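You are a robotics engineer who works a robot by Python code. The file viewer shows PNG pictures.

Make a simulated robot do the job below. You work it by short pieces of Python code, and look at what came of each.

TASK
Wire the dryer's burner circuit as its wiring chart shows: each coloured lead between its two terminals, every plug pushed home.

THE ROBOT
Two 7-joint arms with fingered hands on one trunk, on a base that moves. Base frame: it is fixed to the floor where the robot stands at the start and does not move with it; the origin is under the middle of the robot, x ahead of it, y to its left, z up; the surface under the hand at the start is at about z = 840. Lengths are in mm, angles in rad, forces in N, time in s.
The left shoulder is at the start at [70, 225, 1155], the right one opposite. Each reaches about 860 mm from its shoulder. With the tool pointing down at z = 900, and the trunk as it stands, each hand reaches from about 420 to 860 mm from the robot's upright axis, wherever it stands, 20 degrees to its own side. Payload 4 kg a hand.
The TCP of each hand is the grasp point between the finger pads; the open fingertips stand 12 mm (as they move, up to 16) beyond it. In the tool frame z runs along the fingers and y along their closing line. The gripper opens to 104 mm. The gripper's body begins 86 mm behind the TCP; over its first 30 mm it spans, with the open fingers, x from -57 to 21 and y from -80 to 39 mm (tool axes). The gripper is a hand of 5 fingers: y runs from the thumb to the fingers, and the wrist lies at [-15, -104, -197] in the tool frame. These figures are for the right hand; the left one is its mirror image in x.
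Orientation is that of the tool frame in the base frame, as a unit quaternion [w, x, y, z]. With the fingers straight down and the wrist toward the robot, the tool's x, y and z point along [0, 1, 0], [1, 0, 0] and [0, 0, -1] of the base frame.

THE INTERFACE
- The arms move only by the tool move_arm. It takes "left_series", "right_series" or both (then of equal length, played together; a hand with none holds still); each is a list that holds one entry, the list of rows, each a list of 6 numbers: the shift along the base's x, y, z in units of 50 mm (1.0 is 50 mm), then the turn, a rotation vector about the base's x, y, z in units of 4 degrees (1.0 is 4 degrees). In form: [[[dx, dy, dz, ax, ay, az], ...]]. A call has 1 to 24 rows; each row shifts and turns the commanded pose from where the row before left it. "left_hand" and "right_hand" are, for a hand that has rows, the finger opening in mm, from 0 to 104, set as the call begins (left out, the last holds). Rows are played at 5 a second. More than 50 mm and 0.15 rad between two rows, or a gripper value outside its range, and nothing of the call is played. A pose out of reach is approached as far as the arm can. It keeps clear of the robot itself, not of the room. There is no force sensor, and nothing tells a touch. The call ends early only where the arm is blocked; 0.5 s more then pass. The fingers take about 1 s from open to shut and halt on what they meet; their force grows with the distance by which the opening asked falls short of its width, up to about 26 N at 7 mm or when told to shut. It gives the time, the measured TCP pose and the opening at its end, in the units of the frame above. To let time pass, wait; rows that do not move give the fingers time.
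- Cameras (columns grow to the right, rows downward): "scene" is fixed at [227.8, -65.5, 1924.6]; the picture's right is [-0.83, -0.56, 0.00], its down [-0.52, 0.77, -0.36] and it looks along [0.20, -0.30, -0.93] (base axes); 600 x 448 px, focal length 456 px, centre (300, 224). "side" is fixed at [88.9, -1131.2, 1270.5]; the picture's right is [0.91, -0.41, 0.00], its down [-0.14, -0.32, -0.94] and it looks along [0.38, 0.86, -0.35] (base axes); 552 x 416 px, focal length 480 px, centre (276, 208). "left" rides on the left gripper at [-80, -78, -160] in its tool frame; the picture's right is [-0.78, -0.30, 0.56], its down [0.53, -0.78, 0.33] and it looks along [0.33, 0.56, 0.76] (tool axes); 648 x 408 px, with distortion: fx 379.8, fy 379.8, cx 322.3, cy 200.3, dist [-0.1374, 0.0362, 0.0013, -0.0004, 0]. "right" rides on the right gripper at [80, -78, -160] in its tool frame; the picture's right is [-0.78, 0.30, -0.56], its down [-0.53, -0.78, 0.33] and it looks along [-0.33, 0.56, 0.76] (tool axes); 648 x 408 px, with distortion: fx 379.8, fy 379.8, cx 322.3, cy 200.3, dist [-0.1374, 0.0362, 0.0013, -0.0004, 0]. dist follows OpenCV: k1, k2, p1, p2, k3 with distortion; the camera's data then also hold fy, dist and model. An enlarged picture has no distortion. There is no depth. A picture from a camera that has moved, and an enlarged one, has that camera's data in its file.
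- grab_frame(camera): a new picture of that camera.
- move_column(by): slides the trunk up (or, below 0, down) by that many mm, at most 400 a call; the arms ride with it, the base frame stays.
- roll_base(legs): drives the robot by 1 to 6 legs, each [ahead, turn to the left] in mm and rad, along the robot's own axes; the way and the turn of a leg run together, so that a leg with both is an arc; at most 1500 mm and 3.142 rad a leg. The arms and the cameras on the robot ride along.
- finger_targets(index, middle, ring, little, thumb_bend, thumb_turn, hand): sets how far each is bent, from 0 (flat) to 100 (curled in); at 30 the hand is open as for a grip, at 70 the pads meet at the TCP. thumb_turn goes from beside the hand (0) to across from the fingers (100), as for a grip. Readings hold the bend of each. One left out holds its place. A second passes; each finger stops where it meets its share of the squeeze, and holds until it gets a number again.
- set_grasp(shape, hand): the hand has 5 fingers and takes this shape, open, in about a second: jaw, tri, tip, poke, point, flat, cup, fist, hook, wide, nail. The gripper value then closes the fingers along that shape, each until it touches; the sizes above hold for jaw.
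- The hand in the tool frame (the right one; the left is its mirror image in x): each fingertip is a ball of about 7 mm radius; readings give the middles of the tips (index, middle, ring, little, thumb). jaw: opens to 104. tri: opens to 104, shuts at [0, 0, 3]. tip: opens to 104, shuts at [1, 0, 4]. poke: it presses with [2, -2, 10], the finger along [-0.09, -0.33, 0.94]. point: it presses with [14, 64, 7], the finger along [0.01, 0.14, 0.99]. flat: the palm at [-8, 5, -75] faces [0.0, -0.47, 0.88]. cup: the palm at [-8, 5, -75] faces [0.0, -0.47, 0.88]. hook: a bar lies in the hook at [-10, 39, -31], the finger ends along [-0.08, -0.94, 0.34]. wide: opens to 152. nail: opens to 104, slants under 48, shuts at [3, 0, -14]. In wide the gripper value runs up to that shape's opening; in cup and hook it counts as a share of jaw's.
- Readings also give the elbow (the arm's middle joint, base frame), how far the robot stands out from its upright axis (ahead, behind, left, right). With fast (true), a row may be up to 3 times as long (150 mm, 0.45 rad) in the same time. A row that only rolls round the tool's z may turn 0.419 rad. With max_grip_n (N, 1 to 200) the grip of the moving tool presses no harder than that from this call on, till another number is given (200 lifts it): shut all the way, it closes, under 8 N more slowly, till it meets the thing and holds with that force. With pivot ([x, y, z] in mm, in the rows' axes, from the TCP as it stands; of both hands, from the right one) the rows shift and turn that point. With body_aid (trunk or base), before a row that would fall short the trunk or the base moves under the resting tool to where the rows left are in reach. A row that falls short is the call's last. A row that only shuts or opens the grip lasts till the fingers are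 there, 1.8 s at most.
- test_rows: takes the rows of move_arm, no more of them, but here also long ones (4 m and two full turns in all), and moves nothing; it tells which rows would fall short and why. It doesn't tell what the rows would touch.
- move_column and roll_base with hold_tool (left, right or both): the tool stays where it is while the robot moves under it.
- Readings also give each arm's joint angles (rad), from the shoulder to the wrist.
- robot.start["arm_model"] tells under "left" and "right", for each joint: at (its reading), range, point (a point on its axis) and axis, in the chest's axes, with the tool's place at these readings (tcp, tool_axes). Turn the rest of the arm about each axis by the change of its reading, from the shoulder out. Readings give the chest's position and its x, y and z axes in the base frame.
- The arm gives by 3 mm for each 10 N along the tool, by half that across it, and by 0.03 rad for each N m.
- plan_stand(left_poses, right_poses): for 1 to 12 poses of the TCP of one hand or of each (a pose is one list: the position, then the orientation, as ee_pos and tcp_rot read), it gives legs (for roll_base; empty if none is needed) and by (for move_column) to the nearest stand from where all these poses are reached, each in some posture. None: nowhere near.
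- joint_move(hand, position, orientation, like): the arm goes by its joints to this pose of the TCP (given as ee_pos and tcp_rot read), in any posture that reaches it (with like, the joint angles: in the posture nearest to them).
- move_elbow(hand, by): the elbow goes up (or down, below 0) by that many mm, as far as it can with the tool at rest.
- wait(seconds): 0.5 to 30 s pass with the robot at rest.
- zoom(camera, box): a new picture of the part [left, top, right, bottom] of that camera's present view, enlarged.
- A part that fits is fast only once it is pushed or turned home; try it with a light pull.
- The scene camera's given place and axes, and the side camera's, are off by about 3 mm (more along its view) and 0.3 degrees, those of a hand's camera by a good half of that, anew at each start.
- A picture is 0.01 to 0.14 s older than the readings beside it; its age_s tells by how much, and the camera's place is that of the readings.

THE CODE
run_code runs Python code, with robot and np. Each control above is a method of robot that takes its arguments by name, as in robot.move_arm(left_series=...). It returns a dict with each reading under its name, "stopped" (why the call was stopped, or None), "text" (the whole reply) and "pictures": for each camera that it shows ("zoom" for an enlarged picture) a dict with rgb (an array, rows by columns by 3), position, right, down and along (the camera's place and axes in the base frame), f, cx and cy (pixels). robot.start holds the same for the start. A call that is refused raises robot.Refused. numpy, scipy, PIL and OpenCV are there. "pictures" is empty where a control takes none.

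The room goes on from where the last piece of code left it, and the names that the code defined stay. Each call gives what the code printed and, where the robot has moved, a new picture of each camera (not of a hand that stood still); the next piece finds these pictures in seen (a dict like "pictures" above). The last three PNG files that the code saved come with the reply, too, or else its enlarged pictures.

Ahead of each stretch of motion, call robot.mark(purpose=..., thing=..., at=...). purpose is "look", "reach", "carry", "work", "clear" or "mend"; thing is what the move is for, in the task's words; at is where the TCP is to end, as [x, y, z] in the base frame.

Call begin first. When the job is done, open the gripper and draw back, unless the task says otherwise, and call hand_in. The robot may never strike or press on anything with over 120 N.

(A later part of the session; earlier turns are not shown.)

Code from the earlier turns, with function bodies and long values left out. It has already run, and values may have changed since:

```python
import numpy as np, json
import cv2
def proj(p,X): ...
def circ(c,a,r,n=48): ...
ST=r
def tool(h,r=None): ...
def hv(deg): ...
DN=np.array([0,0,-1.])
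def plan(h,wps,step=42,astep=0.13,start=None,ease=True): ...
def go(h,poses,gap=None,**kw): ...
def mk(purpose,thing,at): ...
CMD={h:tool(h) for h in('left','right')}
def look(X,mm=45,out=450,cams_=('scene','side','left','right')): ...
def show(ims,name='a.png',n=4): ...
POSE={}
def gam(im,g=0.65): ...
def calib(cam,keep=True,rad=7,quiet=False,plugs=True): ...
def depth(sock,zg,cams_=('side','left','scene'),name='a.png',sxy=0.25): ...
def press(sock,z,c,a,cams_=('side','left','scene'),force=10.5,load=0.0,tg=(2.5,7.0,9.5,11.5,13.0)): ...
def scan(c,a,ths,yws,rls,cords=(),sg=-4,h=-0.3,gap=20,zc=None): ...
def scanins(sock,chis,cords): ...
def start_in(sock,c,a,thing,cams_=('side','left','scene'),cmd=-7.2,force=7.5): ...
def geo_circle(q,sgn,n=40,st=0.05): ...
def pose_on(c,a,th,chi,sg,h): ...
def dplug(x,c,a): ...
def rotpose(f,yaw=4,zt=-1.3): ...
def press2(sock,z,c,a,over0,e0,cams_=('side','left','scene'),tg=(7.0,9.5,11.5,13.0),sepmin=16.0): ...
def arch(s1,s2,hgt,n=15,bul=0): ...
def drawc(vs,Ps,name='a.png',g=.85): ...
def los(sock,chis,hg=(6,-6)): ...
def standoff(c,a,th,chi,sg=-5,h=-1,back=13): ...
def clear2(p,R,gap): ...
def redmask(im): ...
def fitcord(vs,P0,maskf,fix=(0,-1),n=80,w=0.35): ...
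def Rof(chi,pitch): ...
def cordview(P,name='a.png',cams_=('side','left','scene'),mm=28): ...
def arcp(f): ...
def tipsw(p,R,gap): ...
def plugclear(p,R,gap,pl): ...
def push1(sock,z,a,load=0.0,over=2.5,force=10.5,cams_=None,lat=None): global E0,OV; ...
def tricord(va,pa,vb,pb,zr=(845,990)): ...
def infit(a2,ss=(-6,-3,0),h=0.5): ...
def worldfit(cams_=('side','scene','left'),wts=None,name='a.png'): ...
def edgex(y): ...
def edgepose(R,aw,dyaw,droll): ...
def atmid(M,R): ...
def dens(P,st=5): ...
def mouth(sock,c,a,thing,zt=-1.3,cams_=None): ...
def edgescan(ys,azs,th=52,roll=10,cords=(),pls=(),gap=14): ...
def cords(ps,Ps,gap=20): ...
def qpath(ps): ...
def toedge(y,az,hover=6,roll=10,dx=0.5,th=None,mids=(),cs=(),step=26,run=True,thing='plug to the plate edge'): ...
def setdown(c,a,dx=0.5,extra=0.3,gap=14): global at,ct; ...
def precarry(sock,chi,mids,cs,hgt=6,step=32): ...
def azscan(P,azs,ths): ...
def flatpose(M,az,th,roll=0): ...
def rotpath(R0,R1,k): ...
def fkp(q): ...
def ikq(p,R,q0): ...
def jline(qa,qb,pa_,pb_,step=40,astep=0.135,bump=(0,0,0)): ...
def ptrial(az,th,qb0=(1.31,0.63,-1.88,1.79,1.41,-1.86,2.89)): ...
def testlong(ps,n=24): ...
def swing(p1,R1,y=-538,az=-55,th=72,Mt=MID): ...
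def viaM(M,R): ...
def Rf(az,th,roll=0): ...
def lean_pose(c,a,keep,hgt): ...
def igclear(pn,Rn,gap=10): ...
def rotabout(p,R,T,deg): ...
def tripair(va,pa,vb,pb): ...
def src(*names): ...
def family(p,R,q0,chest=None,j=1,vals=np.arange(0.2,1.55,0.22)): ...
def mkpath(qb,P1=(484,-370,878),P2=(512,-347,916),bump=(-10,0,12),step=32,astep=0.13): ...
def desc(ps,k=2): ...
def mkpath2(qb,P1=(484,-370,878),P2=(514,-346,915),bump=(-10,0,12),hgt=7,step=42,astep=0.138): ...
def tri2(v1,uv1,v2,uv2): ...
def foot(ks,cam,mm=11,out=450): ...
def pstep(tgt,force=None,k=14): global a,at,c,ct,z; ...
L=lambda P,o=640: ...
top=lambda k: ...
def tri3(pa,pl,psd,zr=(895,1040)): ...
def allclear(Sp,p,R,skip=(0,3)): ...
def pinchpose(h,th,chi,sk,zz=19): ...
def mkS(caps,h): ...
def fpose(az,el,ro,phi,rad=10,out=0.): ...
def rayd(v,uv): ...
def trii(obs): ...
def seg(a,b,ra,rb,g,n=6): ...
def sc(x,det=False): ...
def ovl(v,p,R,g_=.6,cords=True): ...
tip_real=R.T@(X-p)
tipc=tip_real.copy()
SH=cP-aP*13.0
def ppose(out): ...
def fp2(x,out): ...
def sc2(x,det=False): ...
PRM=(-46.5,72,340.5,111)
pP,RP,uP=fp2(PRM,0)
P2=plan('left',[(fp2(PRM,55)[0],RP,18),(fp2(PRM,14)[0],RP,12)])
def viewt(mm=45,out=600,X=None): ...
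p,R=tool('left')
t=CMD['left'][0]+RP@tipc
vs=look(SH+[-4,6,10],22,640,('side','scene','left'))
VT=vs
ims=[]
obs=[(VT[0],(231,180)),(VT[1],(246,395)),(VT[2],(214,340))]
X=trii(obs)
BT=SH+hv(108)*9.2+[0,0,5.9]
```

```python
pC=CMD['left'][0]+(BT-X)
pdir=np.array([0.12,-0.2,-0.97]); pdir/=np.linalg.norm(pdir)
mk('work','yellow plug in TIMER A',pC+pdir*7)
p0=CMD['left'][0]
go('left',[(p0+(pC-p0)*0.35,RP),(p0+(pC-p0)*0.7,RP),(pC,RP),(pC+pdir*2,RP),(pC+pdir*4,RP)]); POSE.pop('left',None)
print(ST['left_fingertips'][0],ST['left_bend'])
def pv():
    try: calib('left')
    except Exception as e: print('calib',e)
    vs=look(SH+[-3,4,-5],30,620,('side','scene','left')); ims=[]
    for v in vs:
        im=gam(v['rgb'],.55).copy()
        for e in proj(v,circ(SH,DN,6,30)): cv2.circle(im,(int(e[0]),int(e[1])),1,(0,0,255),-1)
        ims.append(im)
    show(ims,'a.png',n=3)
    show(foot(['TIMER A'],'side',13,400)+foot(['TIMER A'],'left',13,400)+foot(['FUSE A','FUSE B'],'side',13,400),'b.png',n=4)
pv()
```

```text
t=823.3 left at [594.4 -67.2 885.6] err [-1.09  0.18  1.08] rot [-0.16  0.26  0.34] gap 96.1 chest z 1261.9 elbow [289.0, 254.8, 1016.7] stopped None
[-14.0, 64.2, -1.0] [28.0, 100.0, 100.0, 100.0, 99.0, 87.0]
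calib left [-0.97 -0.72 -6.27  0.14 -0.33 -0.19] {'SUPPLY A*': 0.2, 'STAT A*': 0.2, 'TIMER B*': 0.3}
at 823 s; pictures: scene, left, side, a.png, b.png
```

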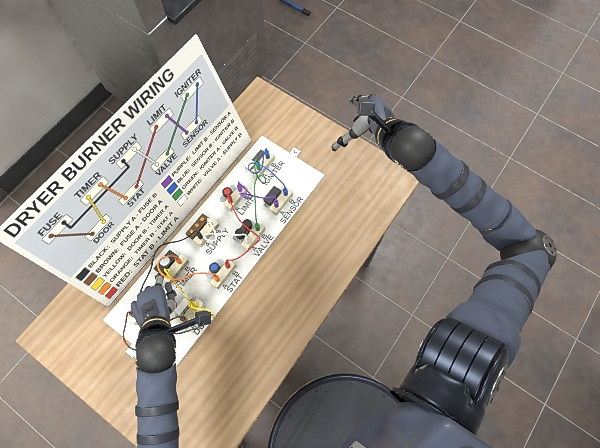

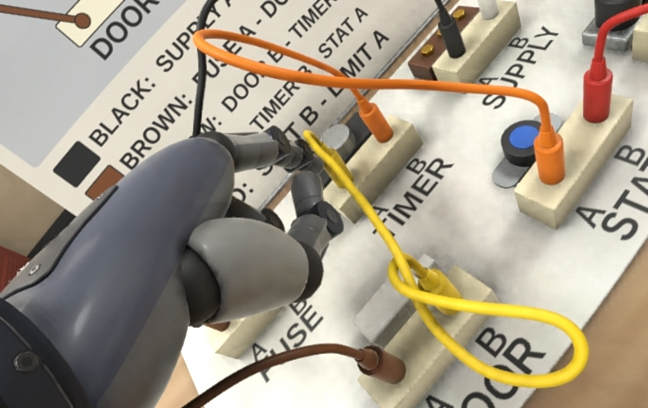

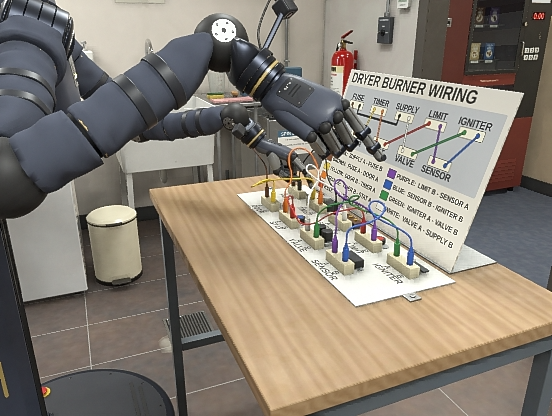

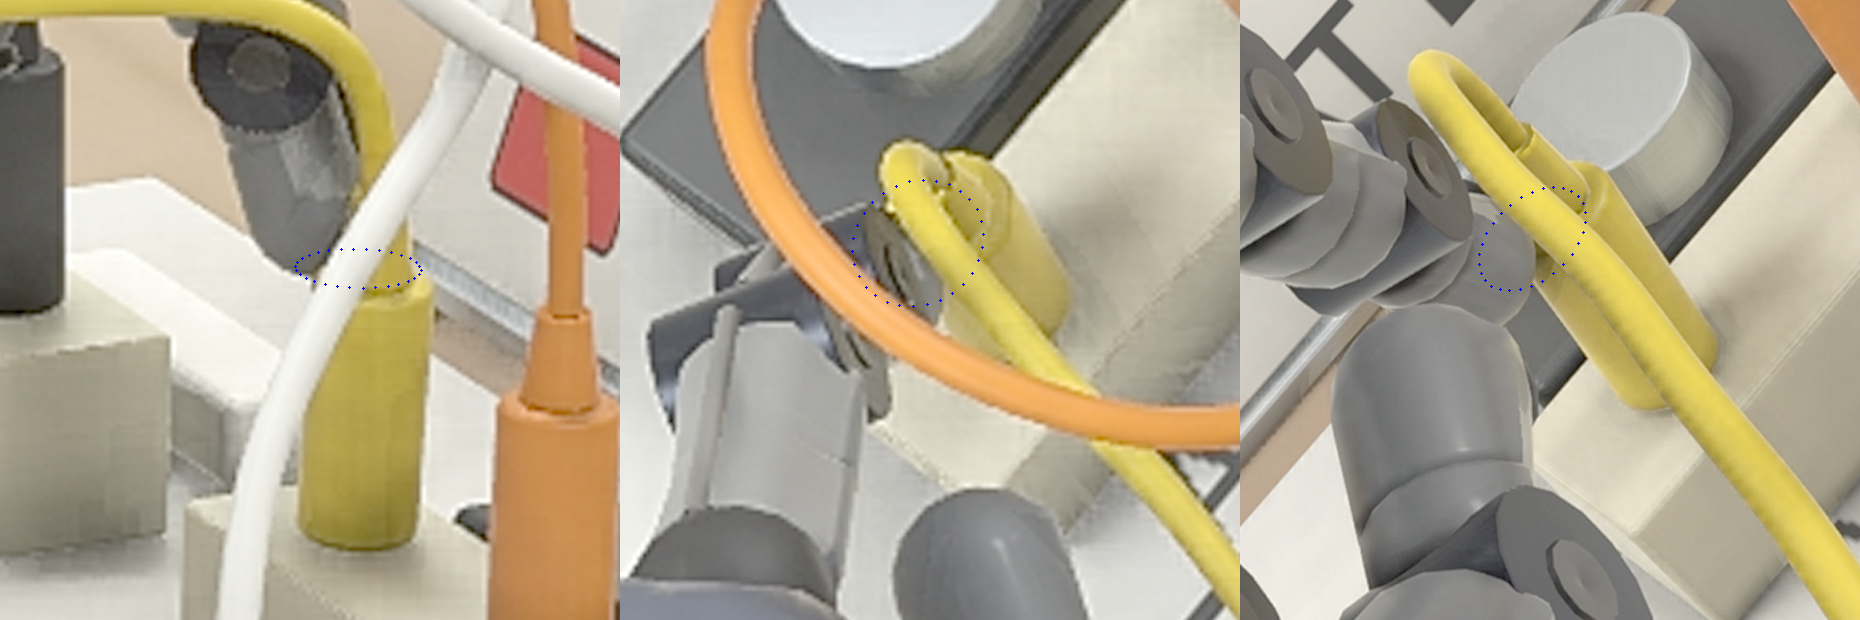

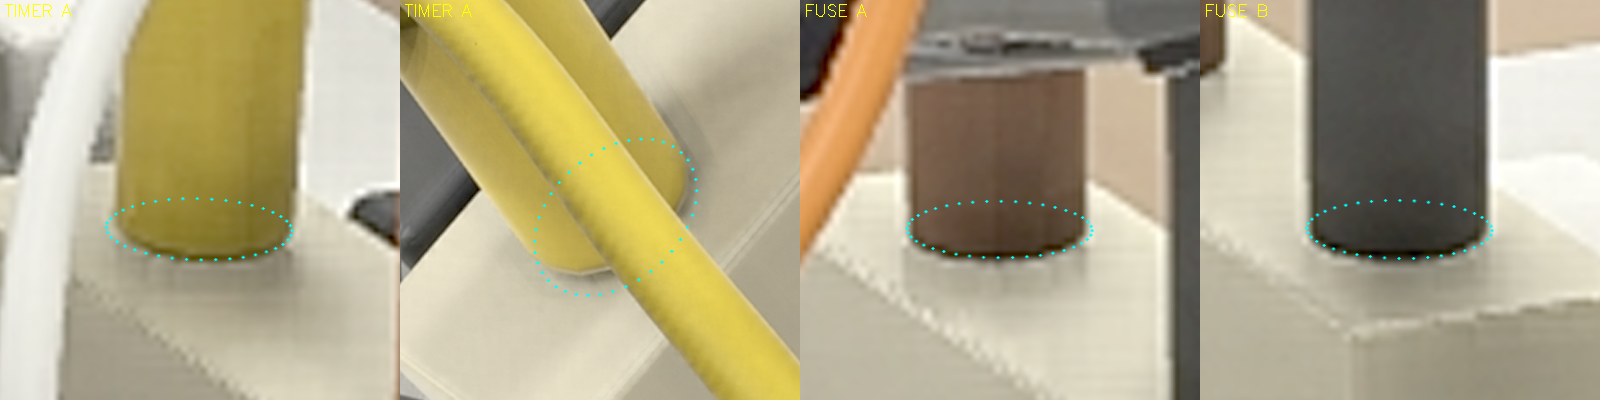

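```python
z,c2,a2=depth('TIMER A',-9.5,('side','left','scene'),name='a.png')
SH2=c2-a2*13.0; print('shoulder',SH2.round(1),(SH2-SH).round(1))
vs=look(SH+[-3,4,3],18,620,('side','left')); VT=vs
show([gam(v['rgb'],.55) for v in vs],'b.png',n=2)
p,R=tool('left'); t=p+R@(np.array(ST['left_fingertips'][0])+tip_real-np.array([-12.4,61.5,-0.2])); print(t.round(1),(t-SH2).round(1),[proj(v,t[None])[0].round(0) for v in vs],[round(v['f']/((t-v['position'])@v['along']),1) for v in vs])
```

```text
depth: tip-socket [ 0.32  0.47 -9.13] lean [0.57 4.78] score 0.25
shoulder [ 644.9 -117.2  889.2] [-0.4 -3.7 -0.2]
[ 644.4 -108.5  894.4] [-0.5  8.6  5.2] [array([336., 267.]), array([260., 291.])] [np.float64(17.3), np.float64(17.3)]
at 823 s; pictures: a.png, b.png
```

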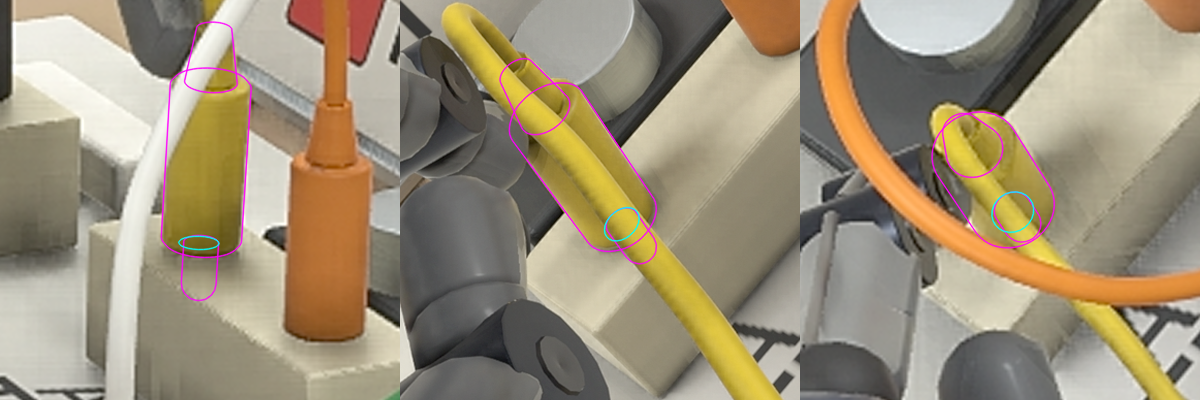

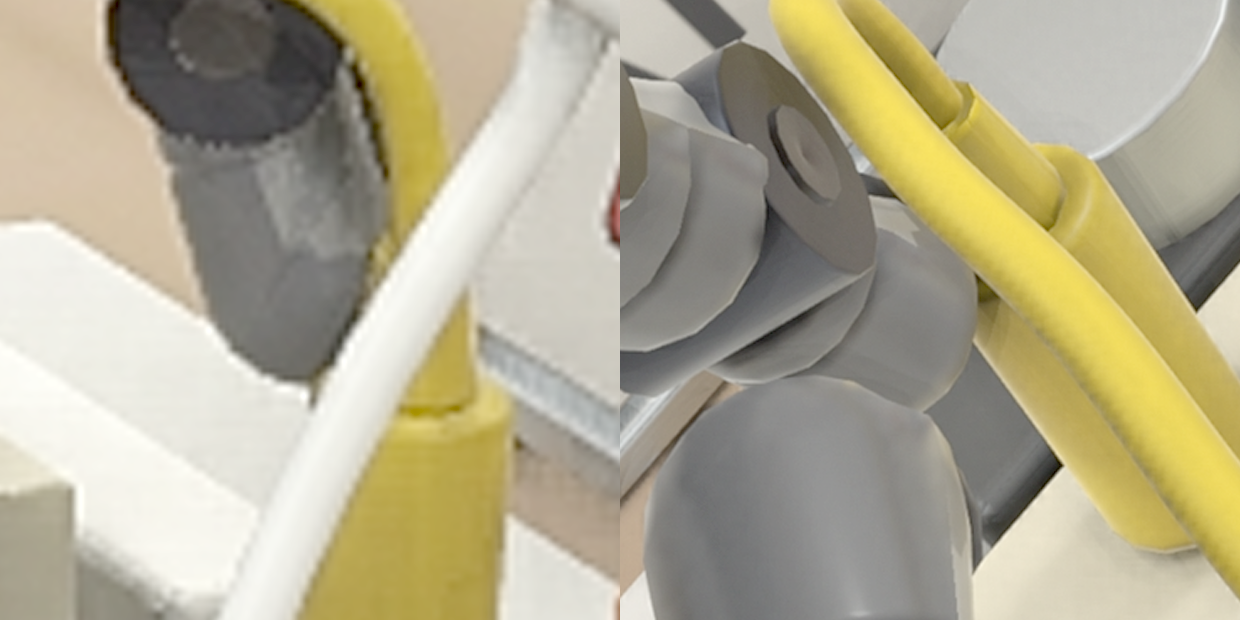

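```python
p0=CMD['left'][0]; d=np.array([-2.0,2.2,-3.2])
mk('work','yellow plug in TIMER A',p0+d)
go('left',[(p0+d*0.5,RP),(p0+d,RP)]); POSE.pop('left',None)
print(ST['left_fingertips'][0],ST['left_bend'])
pv()
z,c2,a2=depth('TIMER A',-9.5,('side','left','scene'),name='c.png')
```

```text
t=824.1 left at [593.2 -66.5 885.4] err [-0.29 -1.32  4.08] rot [-0.4  -0.02  0.41] gap 0.0 chest z 1263.6 elbow [287.9, 255.4, 1015.8] stopped None
[-14.0, 65.6, -0.4] [27.0, 100.0, 100.0, 100.0, 99.0, 87.0]
calib left [-4.52  0.36 -1.42  0.04  0.3  -0.01] {'DOOR B*': 0.0}
depth: tip-socket [ 0.41  0.61 -9.08] lean [1.62 5.79] score 0.23
at 824 s; pictures: scene, left, side, a.png, b.png, c.png
```

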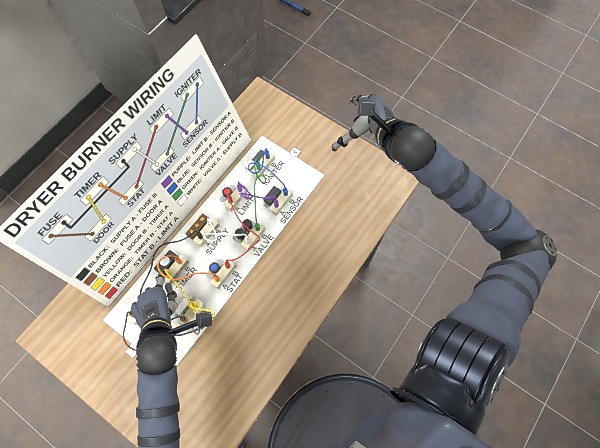

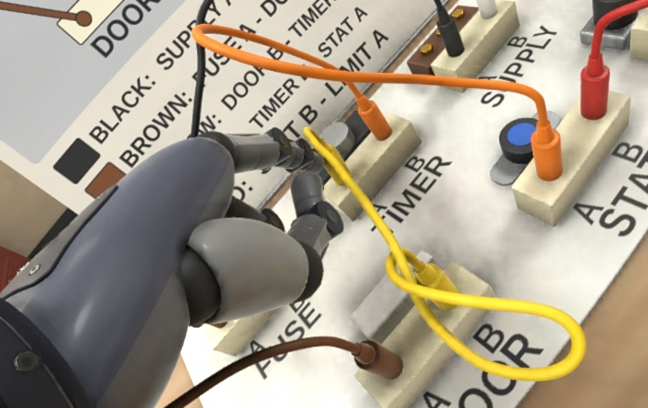

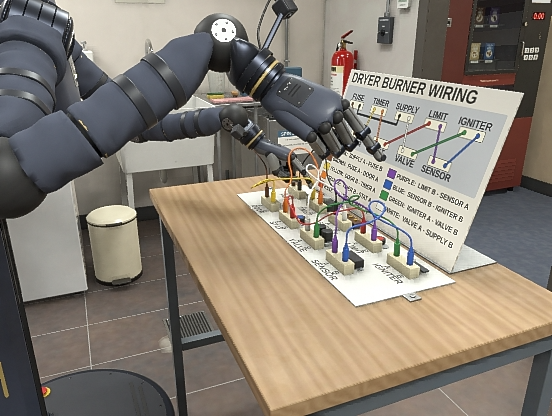

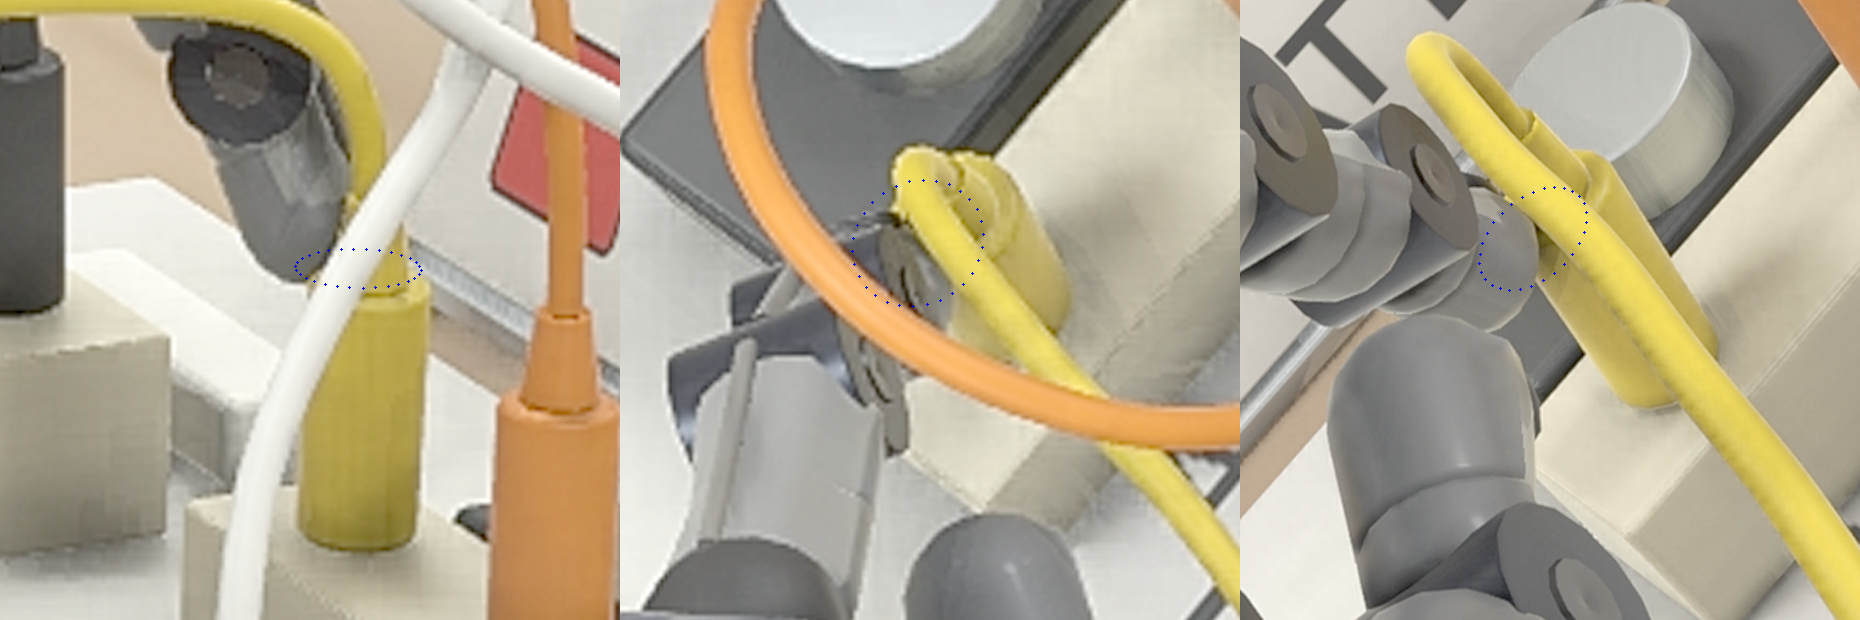

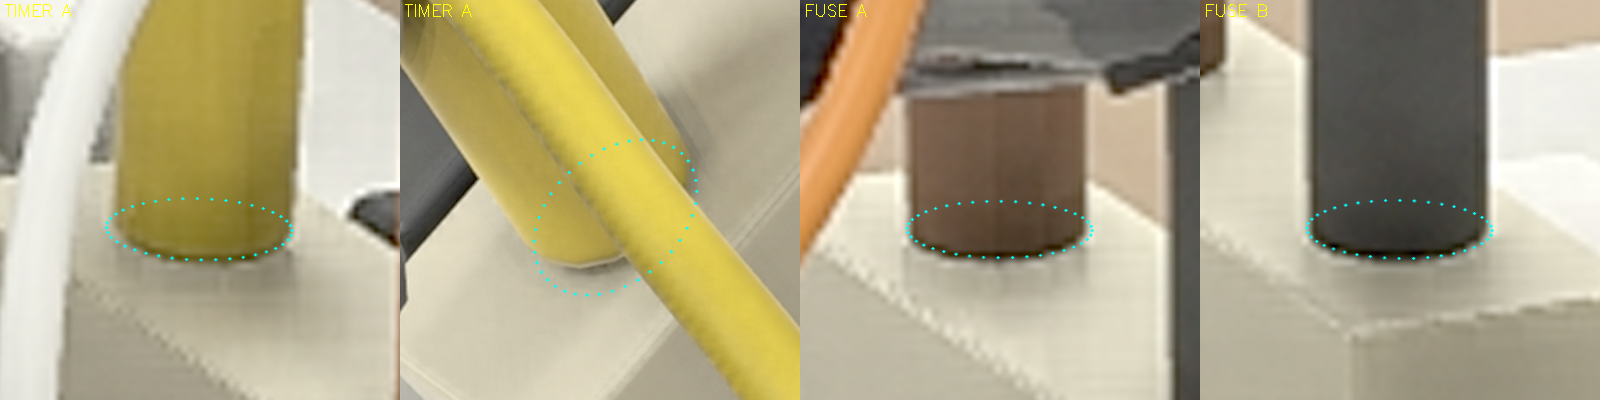

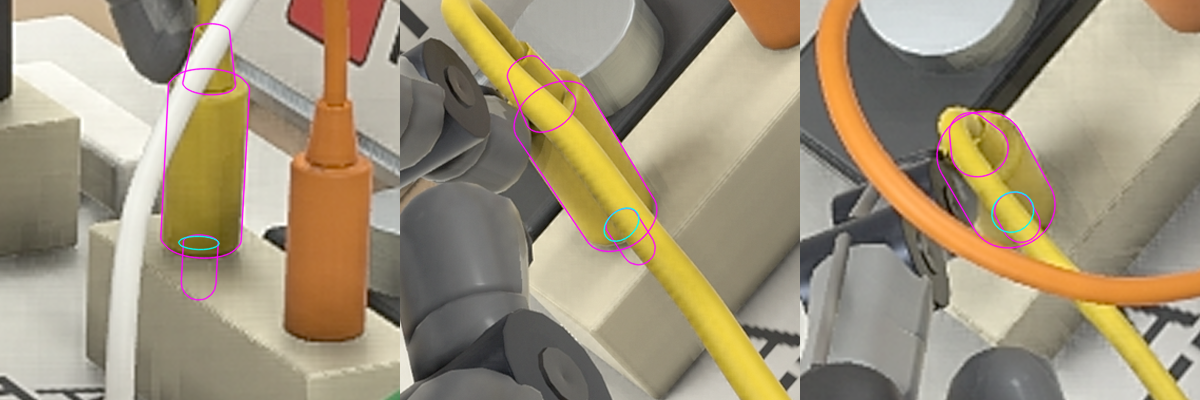

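```python
p0=CMD['left'][0]; d=np.array([0.0,4.0,-0.3])
mk('work','yellow plug in TIMER A',p0+d)
go('left',[(p0+d*0.5,RP),(p0+d,RP)]); POSE.pop('left',None)
print(ST['left_fingertips'][0],ST['left_bend'])
pv()
z,c2,a2=depth('TIMER A',-9.5,('side','left','scene'),name='c.png')
```

```text
t=825.1 left at [593.8 -61.9 883.6] err [ 0.31 -0.72  2.58] rot [-0.53 -0.24  0.26] gap 0.0 chest z 1263.6 elbow [287.1, 259.6, 1015.4] stopped None
[-13.1, 62.7, 0.8] [28.0, 100.0, 100.0, 100.0, 99.0, 87.0]
calib left [ 0.7  -1.24 -8.17 -0.09 -0.28 -0.07] {'SUPPLY A*': 0.1, 'STAT A*': 0.1, 'TIMER B*': 0.2}
depth: tip-socket [ 0.47 -0.26 -9.24] lean [ 3.94 -2.81] score 0.25
at 825 s; pictures: scene, left, side, a.png, b.png, c.png
```

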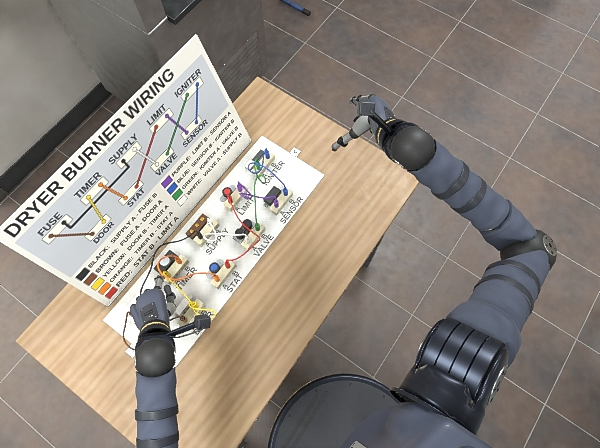

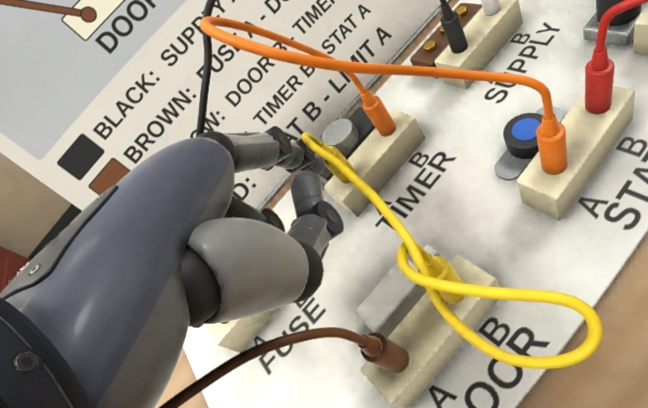

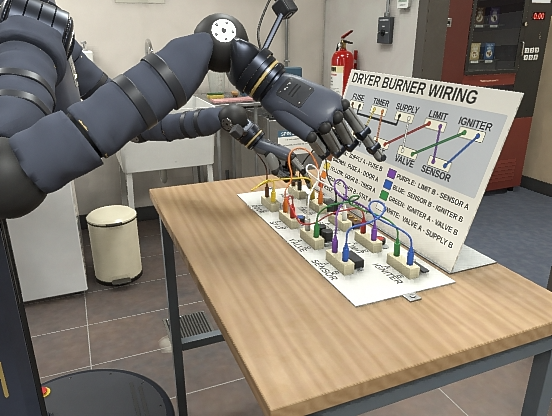

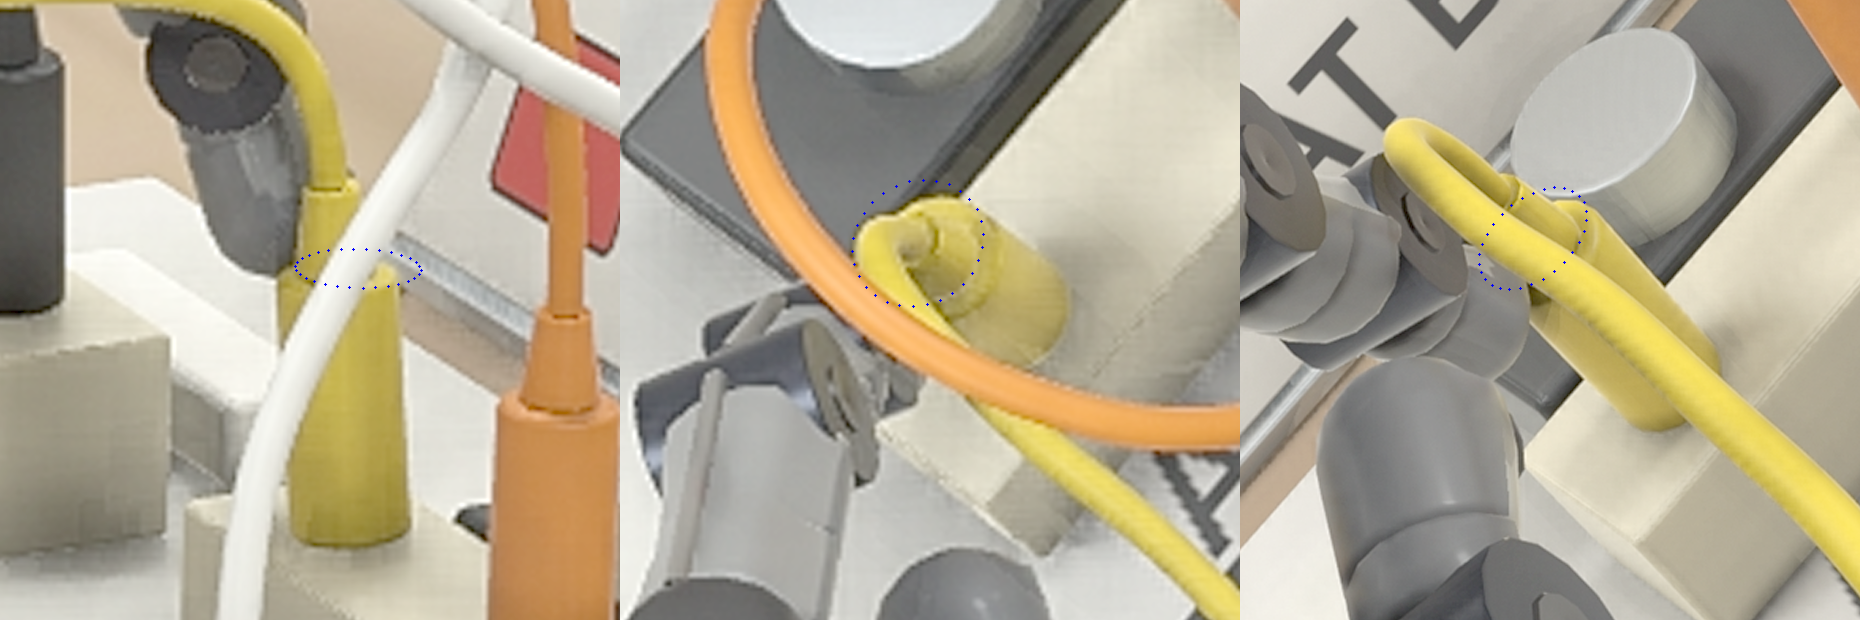

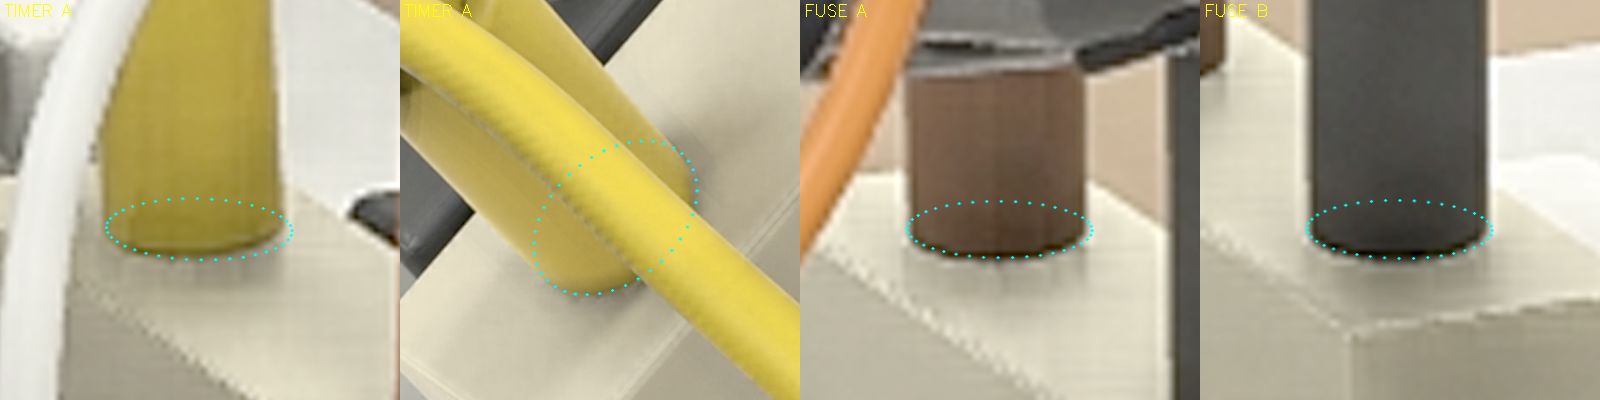

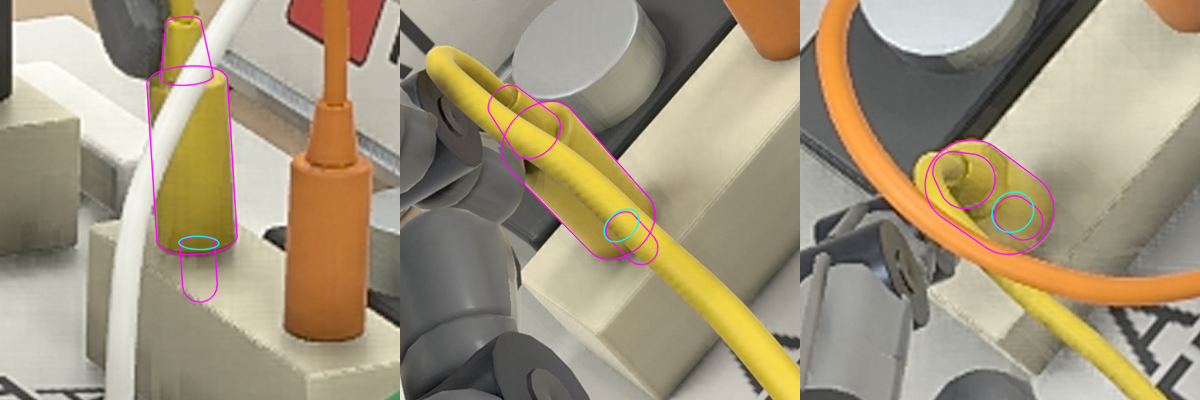

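```python
p0=CMD['left'][0]; d=np.array([2.0,-1.4,-0.5])
mk('work','yellow plug in TIMER A',p0+d)
go('left',[(p0+d*0.5,RP),(p0+d,RP)]); POSE.pop('left',None)
print(ST['left_fingertips'][0],ST['left_bend'])
pv()
z,c2,a2=depth('TIMER A',-9.5,('side','left','scene'),name='c.png')
```

```text
t=825.8 left at [596.3 -64.2 886.2] err [ 0.81 -1.62  5.68] rot [-0.68 -0.2   0.25] gap 95.8 chest z 1263.6 elbow [289.5, 259.9, 1015.5] stopped None
[-14.0, 62.5, -0.1] [30.0, 100.0, 100.0, 100.0, 99.0, 87.0]
calib left [ 0.09 -0.55 -6.56  0.19 -0.16 -0.16] {'DOOR A*': 0.2, 'SUPPLY A*': 0.2, 'TIMER A*': 0.5, 'STAT A*': 0.1, 'TIMER B*': 0.1}
depth: tip-socket [ 0.3  -0.53 -8.93] lean [ 3.07 -3.2 ] score 0.25
at 826 s; pictures: scene, left, side, a.png, b.png, c.png
```

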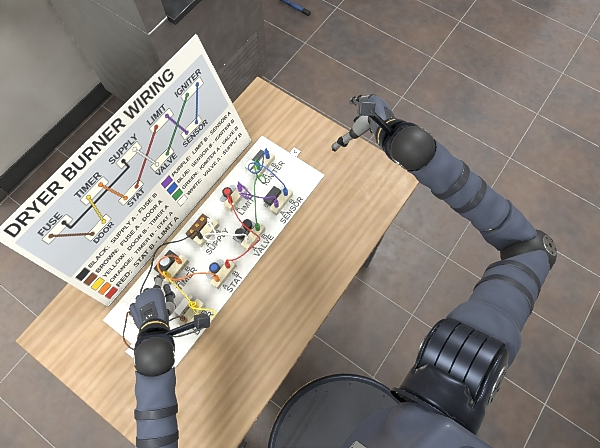

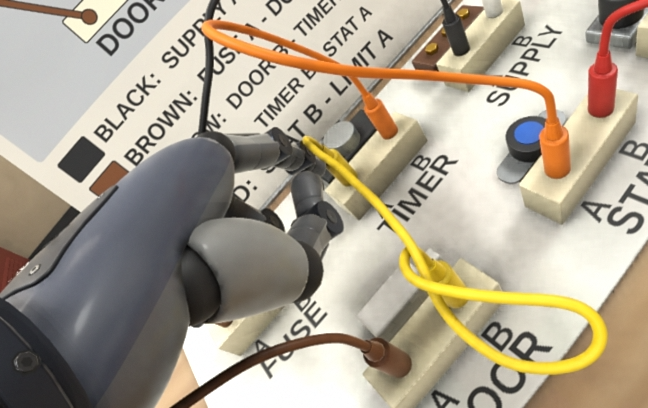

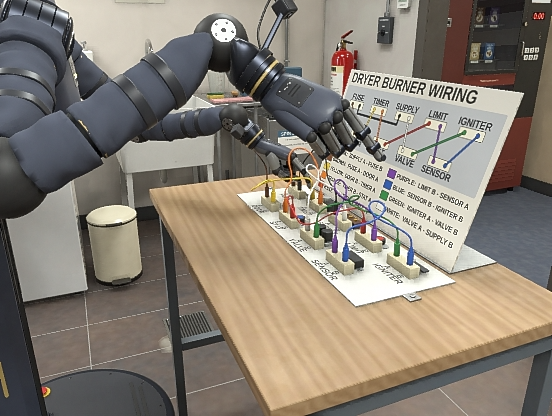

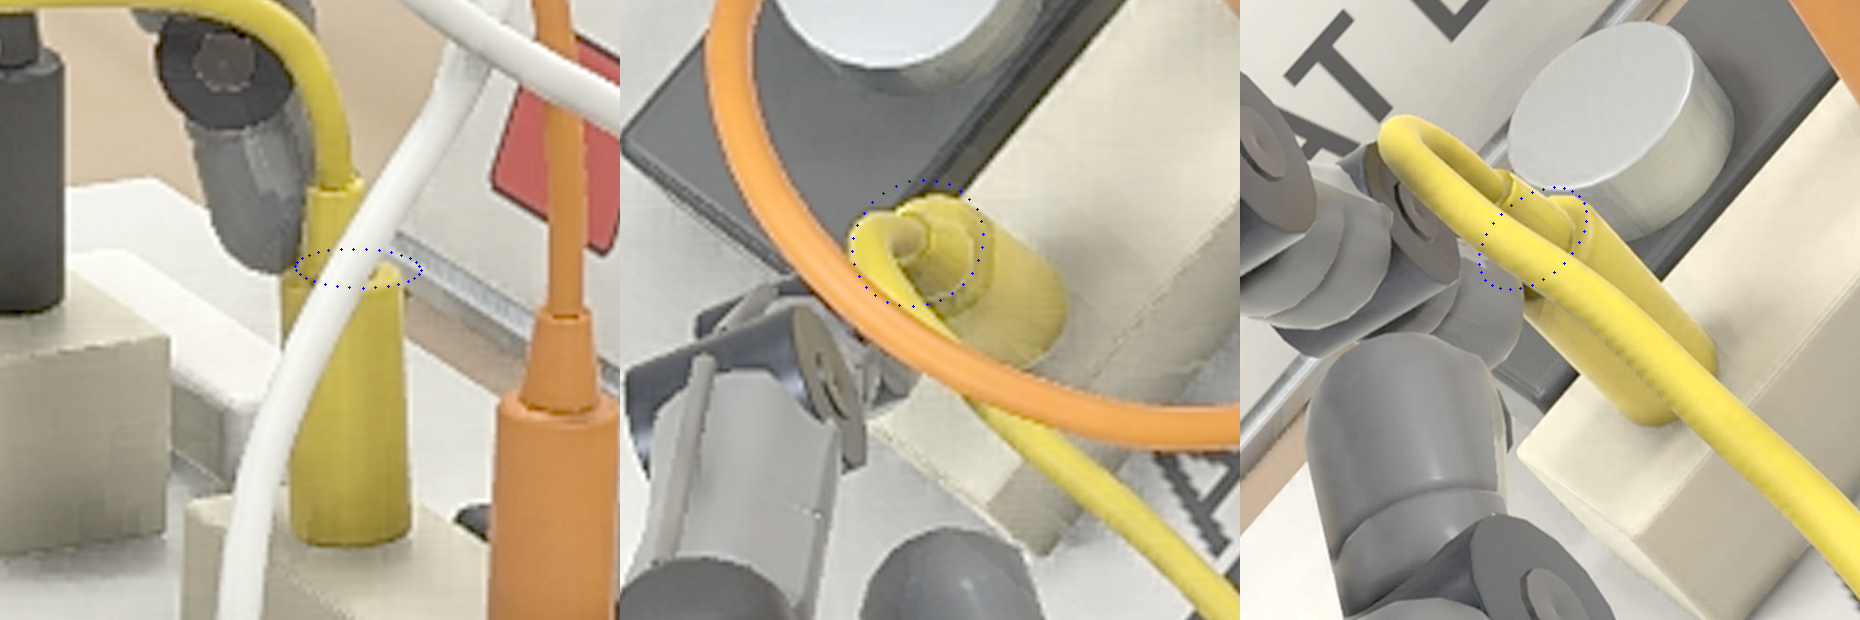

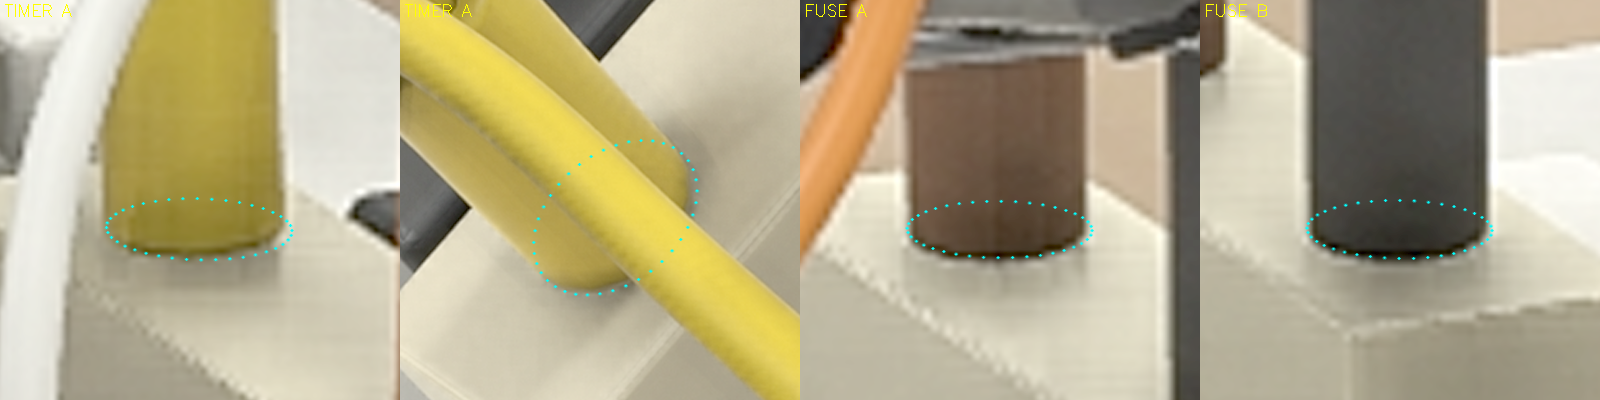

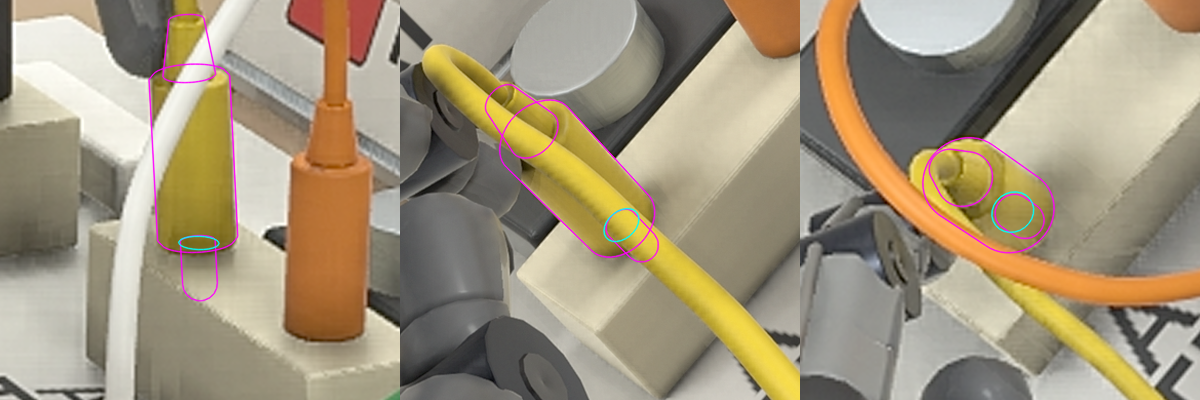

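```python
p0=CMD['left'][0]; d=np.array([1.2,-1.5,0.3])
mk('work','yellow plug in TIMER A',p0+d)
go('left',[(p0+d*0.5,RP),(p0+d,RP)]); POSE.pop('left',None)
print(ST['left_fingertips'][0],ST['left_bend'])
pv()
z,c2,a2=depth('TIMER A',-9.5,('side','left','scene'),name='c.png')
```

```text
t=826.5 left at [596.9 -65.3 884.3] err [ 0.21 -1.22  3.48] rot [-0.67 -0.45  0.43] gap 95.8 chest z 1263.6 elbow [289.1, 258.5, 1016.6] stopped None
[-13.2, 62.0, 0.4] [30.0, 100.0, 100.0, 100.0, 99.0, 87.0]
calib left [ 0.32 -0.47 -7.9  -0.14 -0.45 -0.18] {'SUPPLY A*': 0.1, 'TIMER A*': 0.1, 'STAT A*': 0.1, 'TIMER B*': 0.1}
depth: tip-socket [-0.02 -0.46 -9.1 ] lean [ 0.01 -1.83] score 0.26
at 827 s; pictures: scene, side, a.png, b.png, c.png
```

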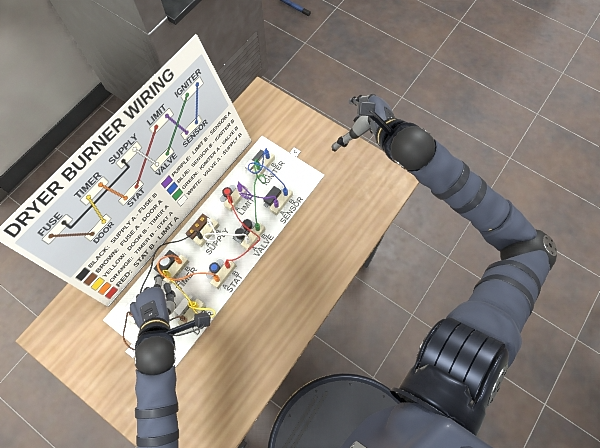

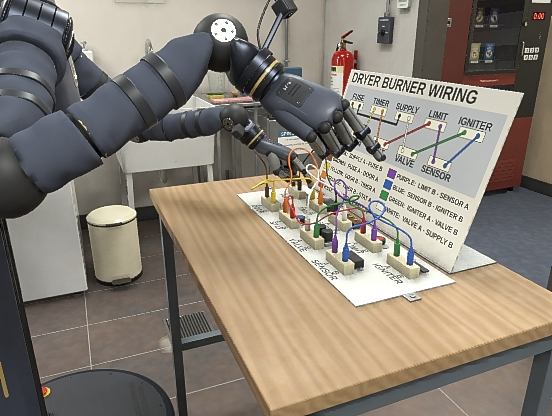

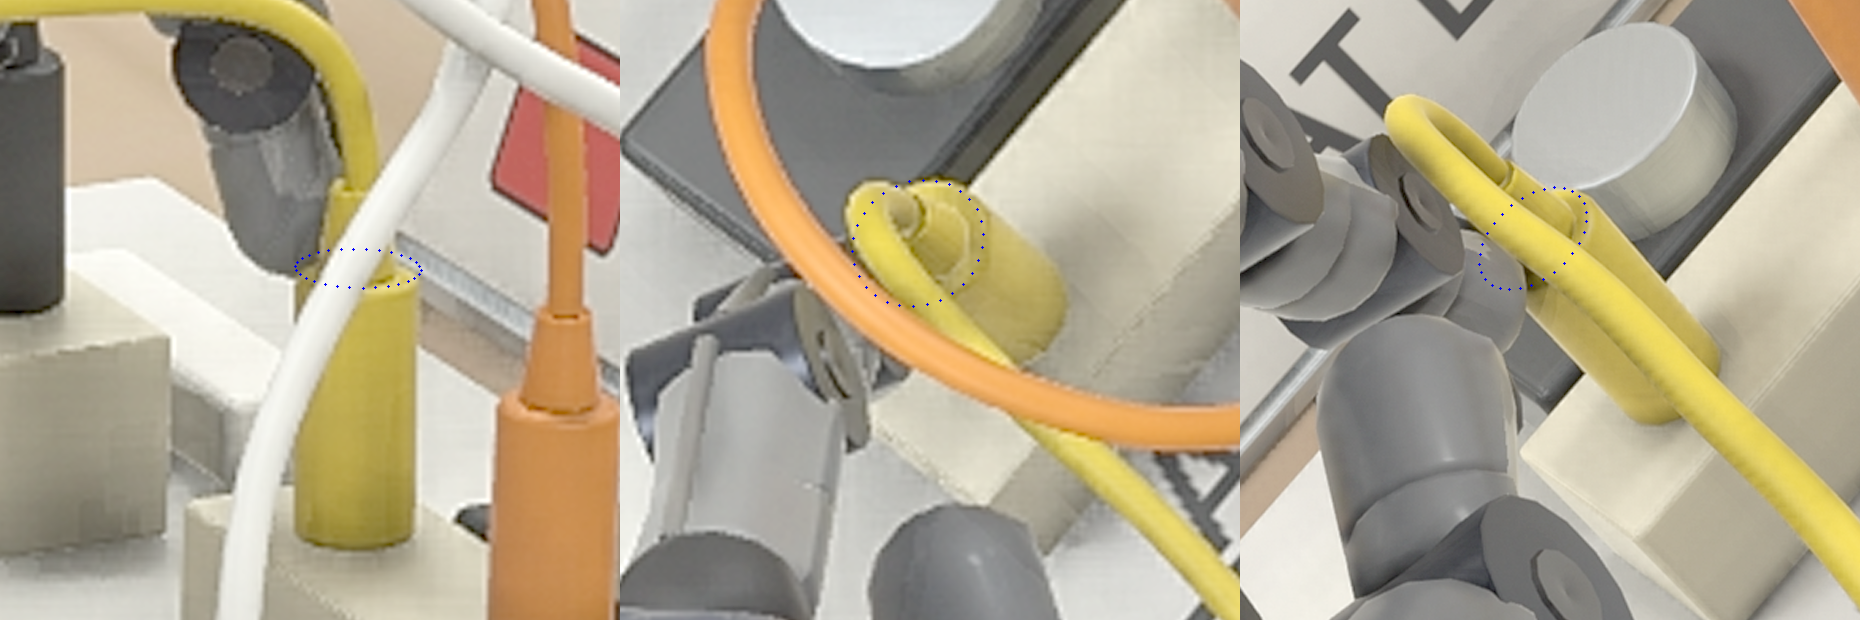

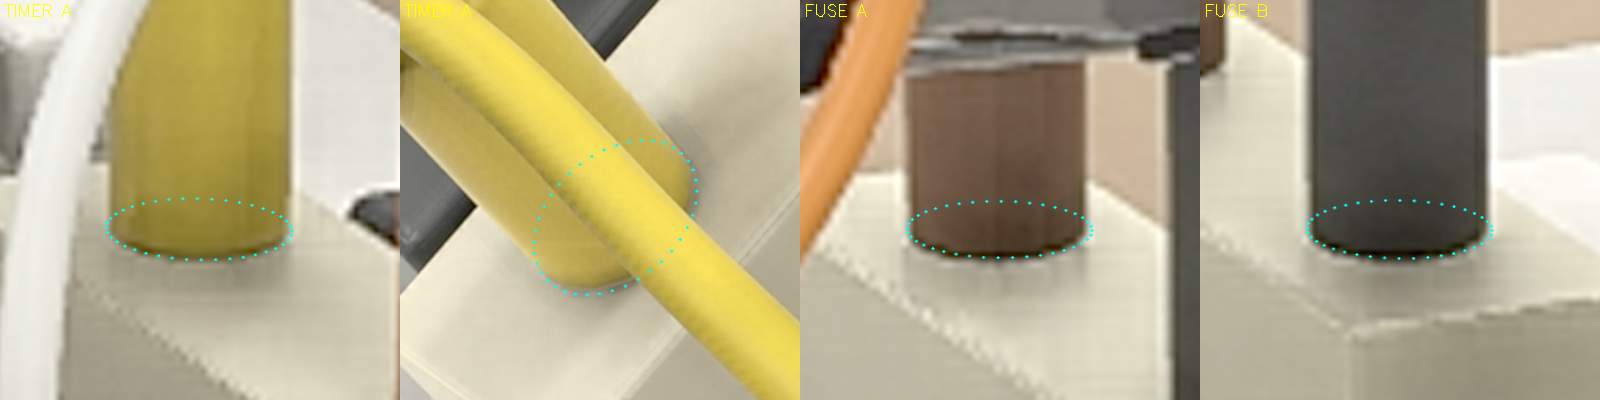

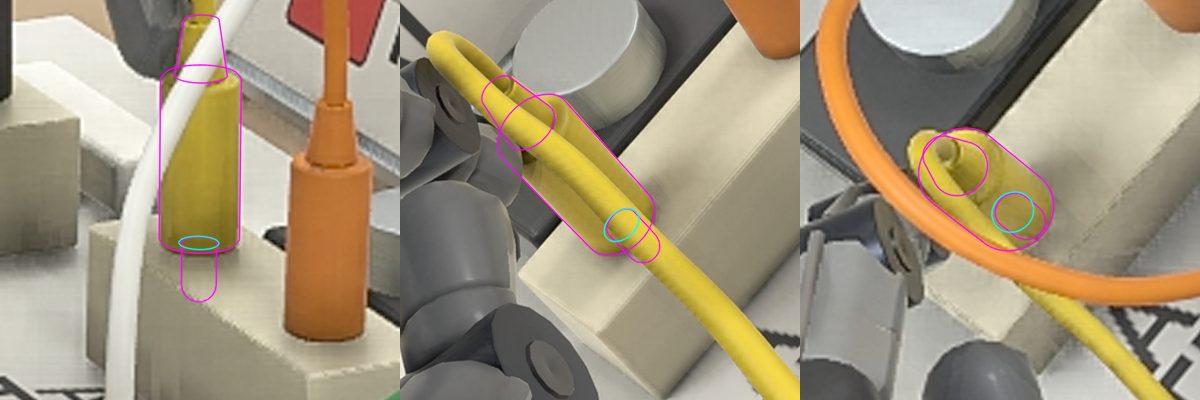

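```python
p0=CMD['left'][0]; pe=fp2(PRM,22)[0]
mk('clear','yellow plug in TIMER A',pe)
go('left',[(p0+[-0.2,0.1,2.5],RP),(p0+[-0.5,0.4,6],RP),(p0+[-2,2,12],RP),(0.5*(p0+[-2,2,12]+pe),RP),(pe,RP)]); POSE.pop('left',None)
print(ST['left_fingertips'][0],ST['left_bend'])
pv()
z,c2,a2=depth('TIMER A',-9.5,('side','left','scene'),name='c.png')
```

```text
t=828.1 left at [585.9 -60.3 908.7] err [-3.15  0.35 -0.05] rot [-0.02  0.48  0.33] gap 0.0 chest z 1263.5 elbow [288.8, 265.4, 1020.5] stopped None
[-13.2, 61.6, -0.4] [29.0, 100.0, 100.0, 100.0, 99.0, 87.0]
calib left [-1.36 -0.62 -7.53 -0.06 -0.21 -0.22] {'SUPPLY A*': 0.1, 'TIMER A*': 1.4, 'STAT A*': 0.1, 'TIMER B*': 0.5}
depth: tip-socket [ 0.25  0.01 -9.23] lean [ 1.14 -0.39] score 0.27
at 828 s; pictures: scene, left, side, a.png, b.png, c.png
```

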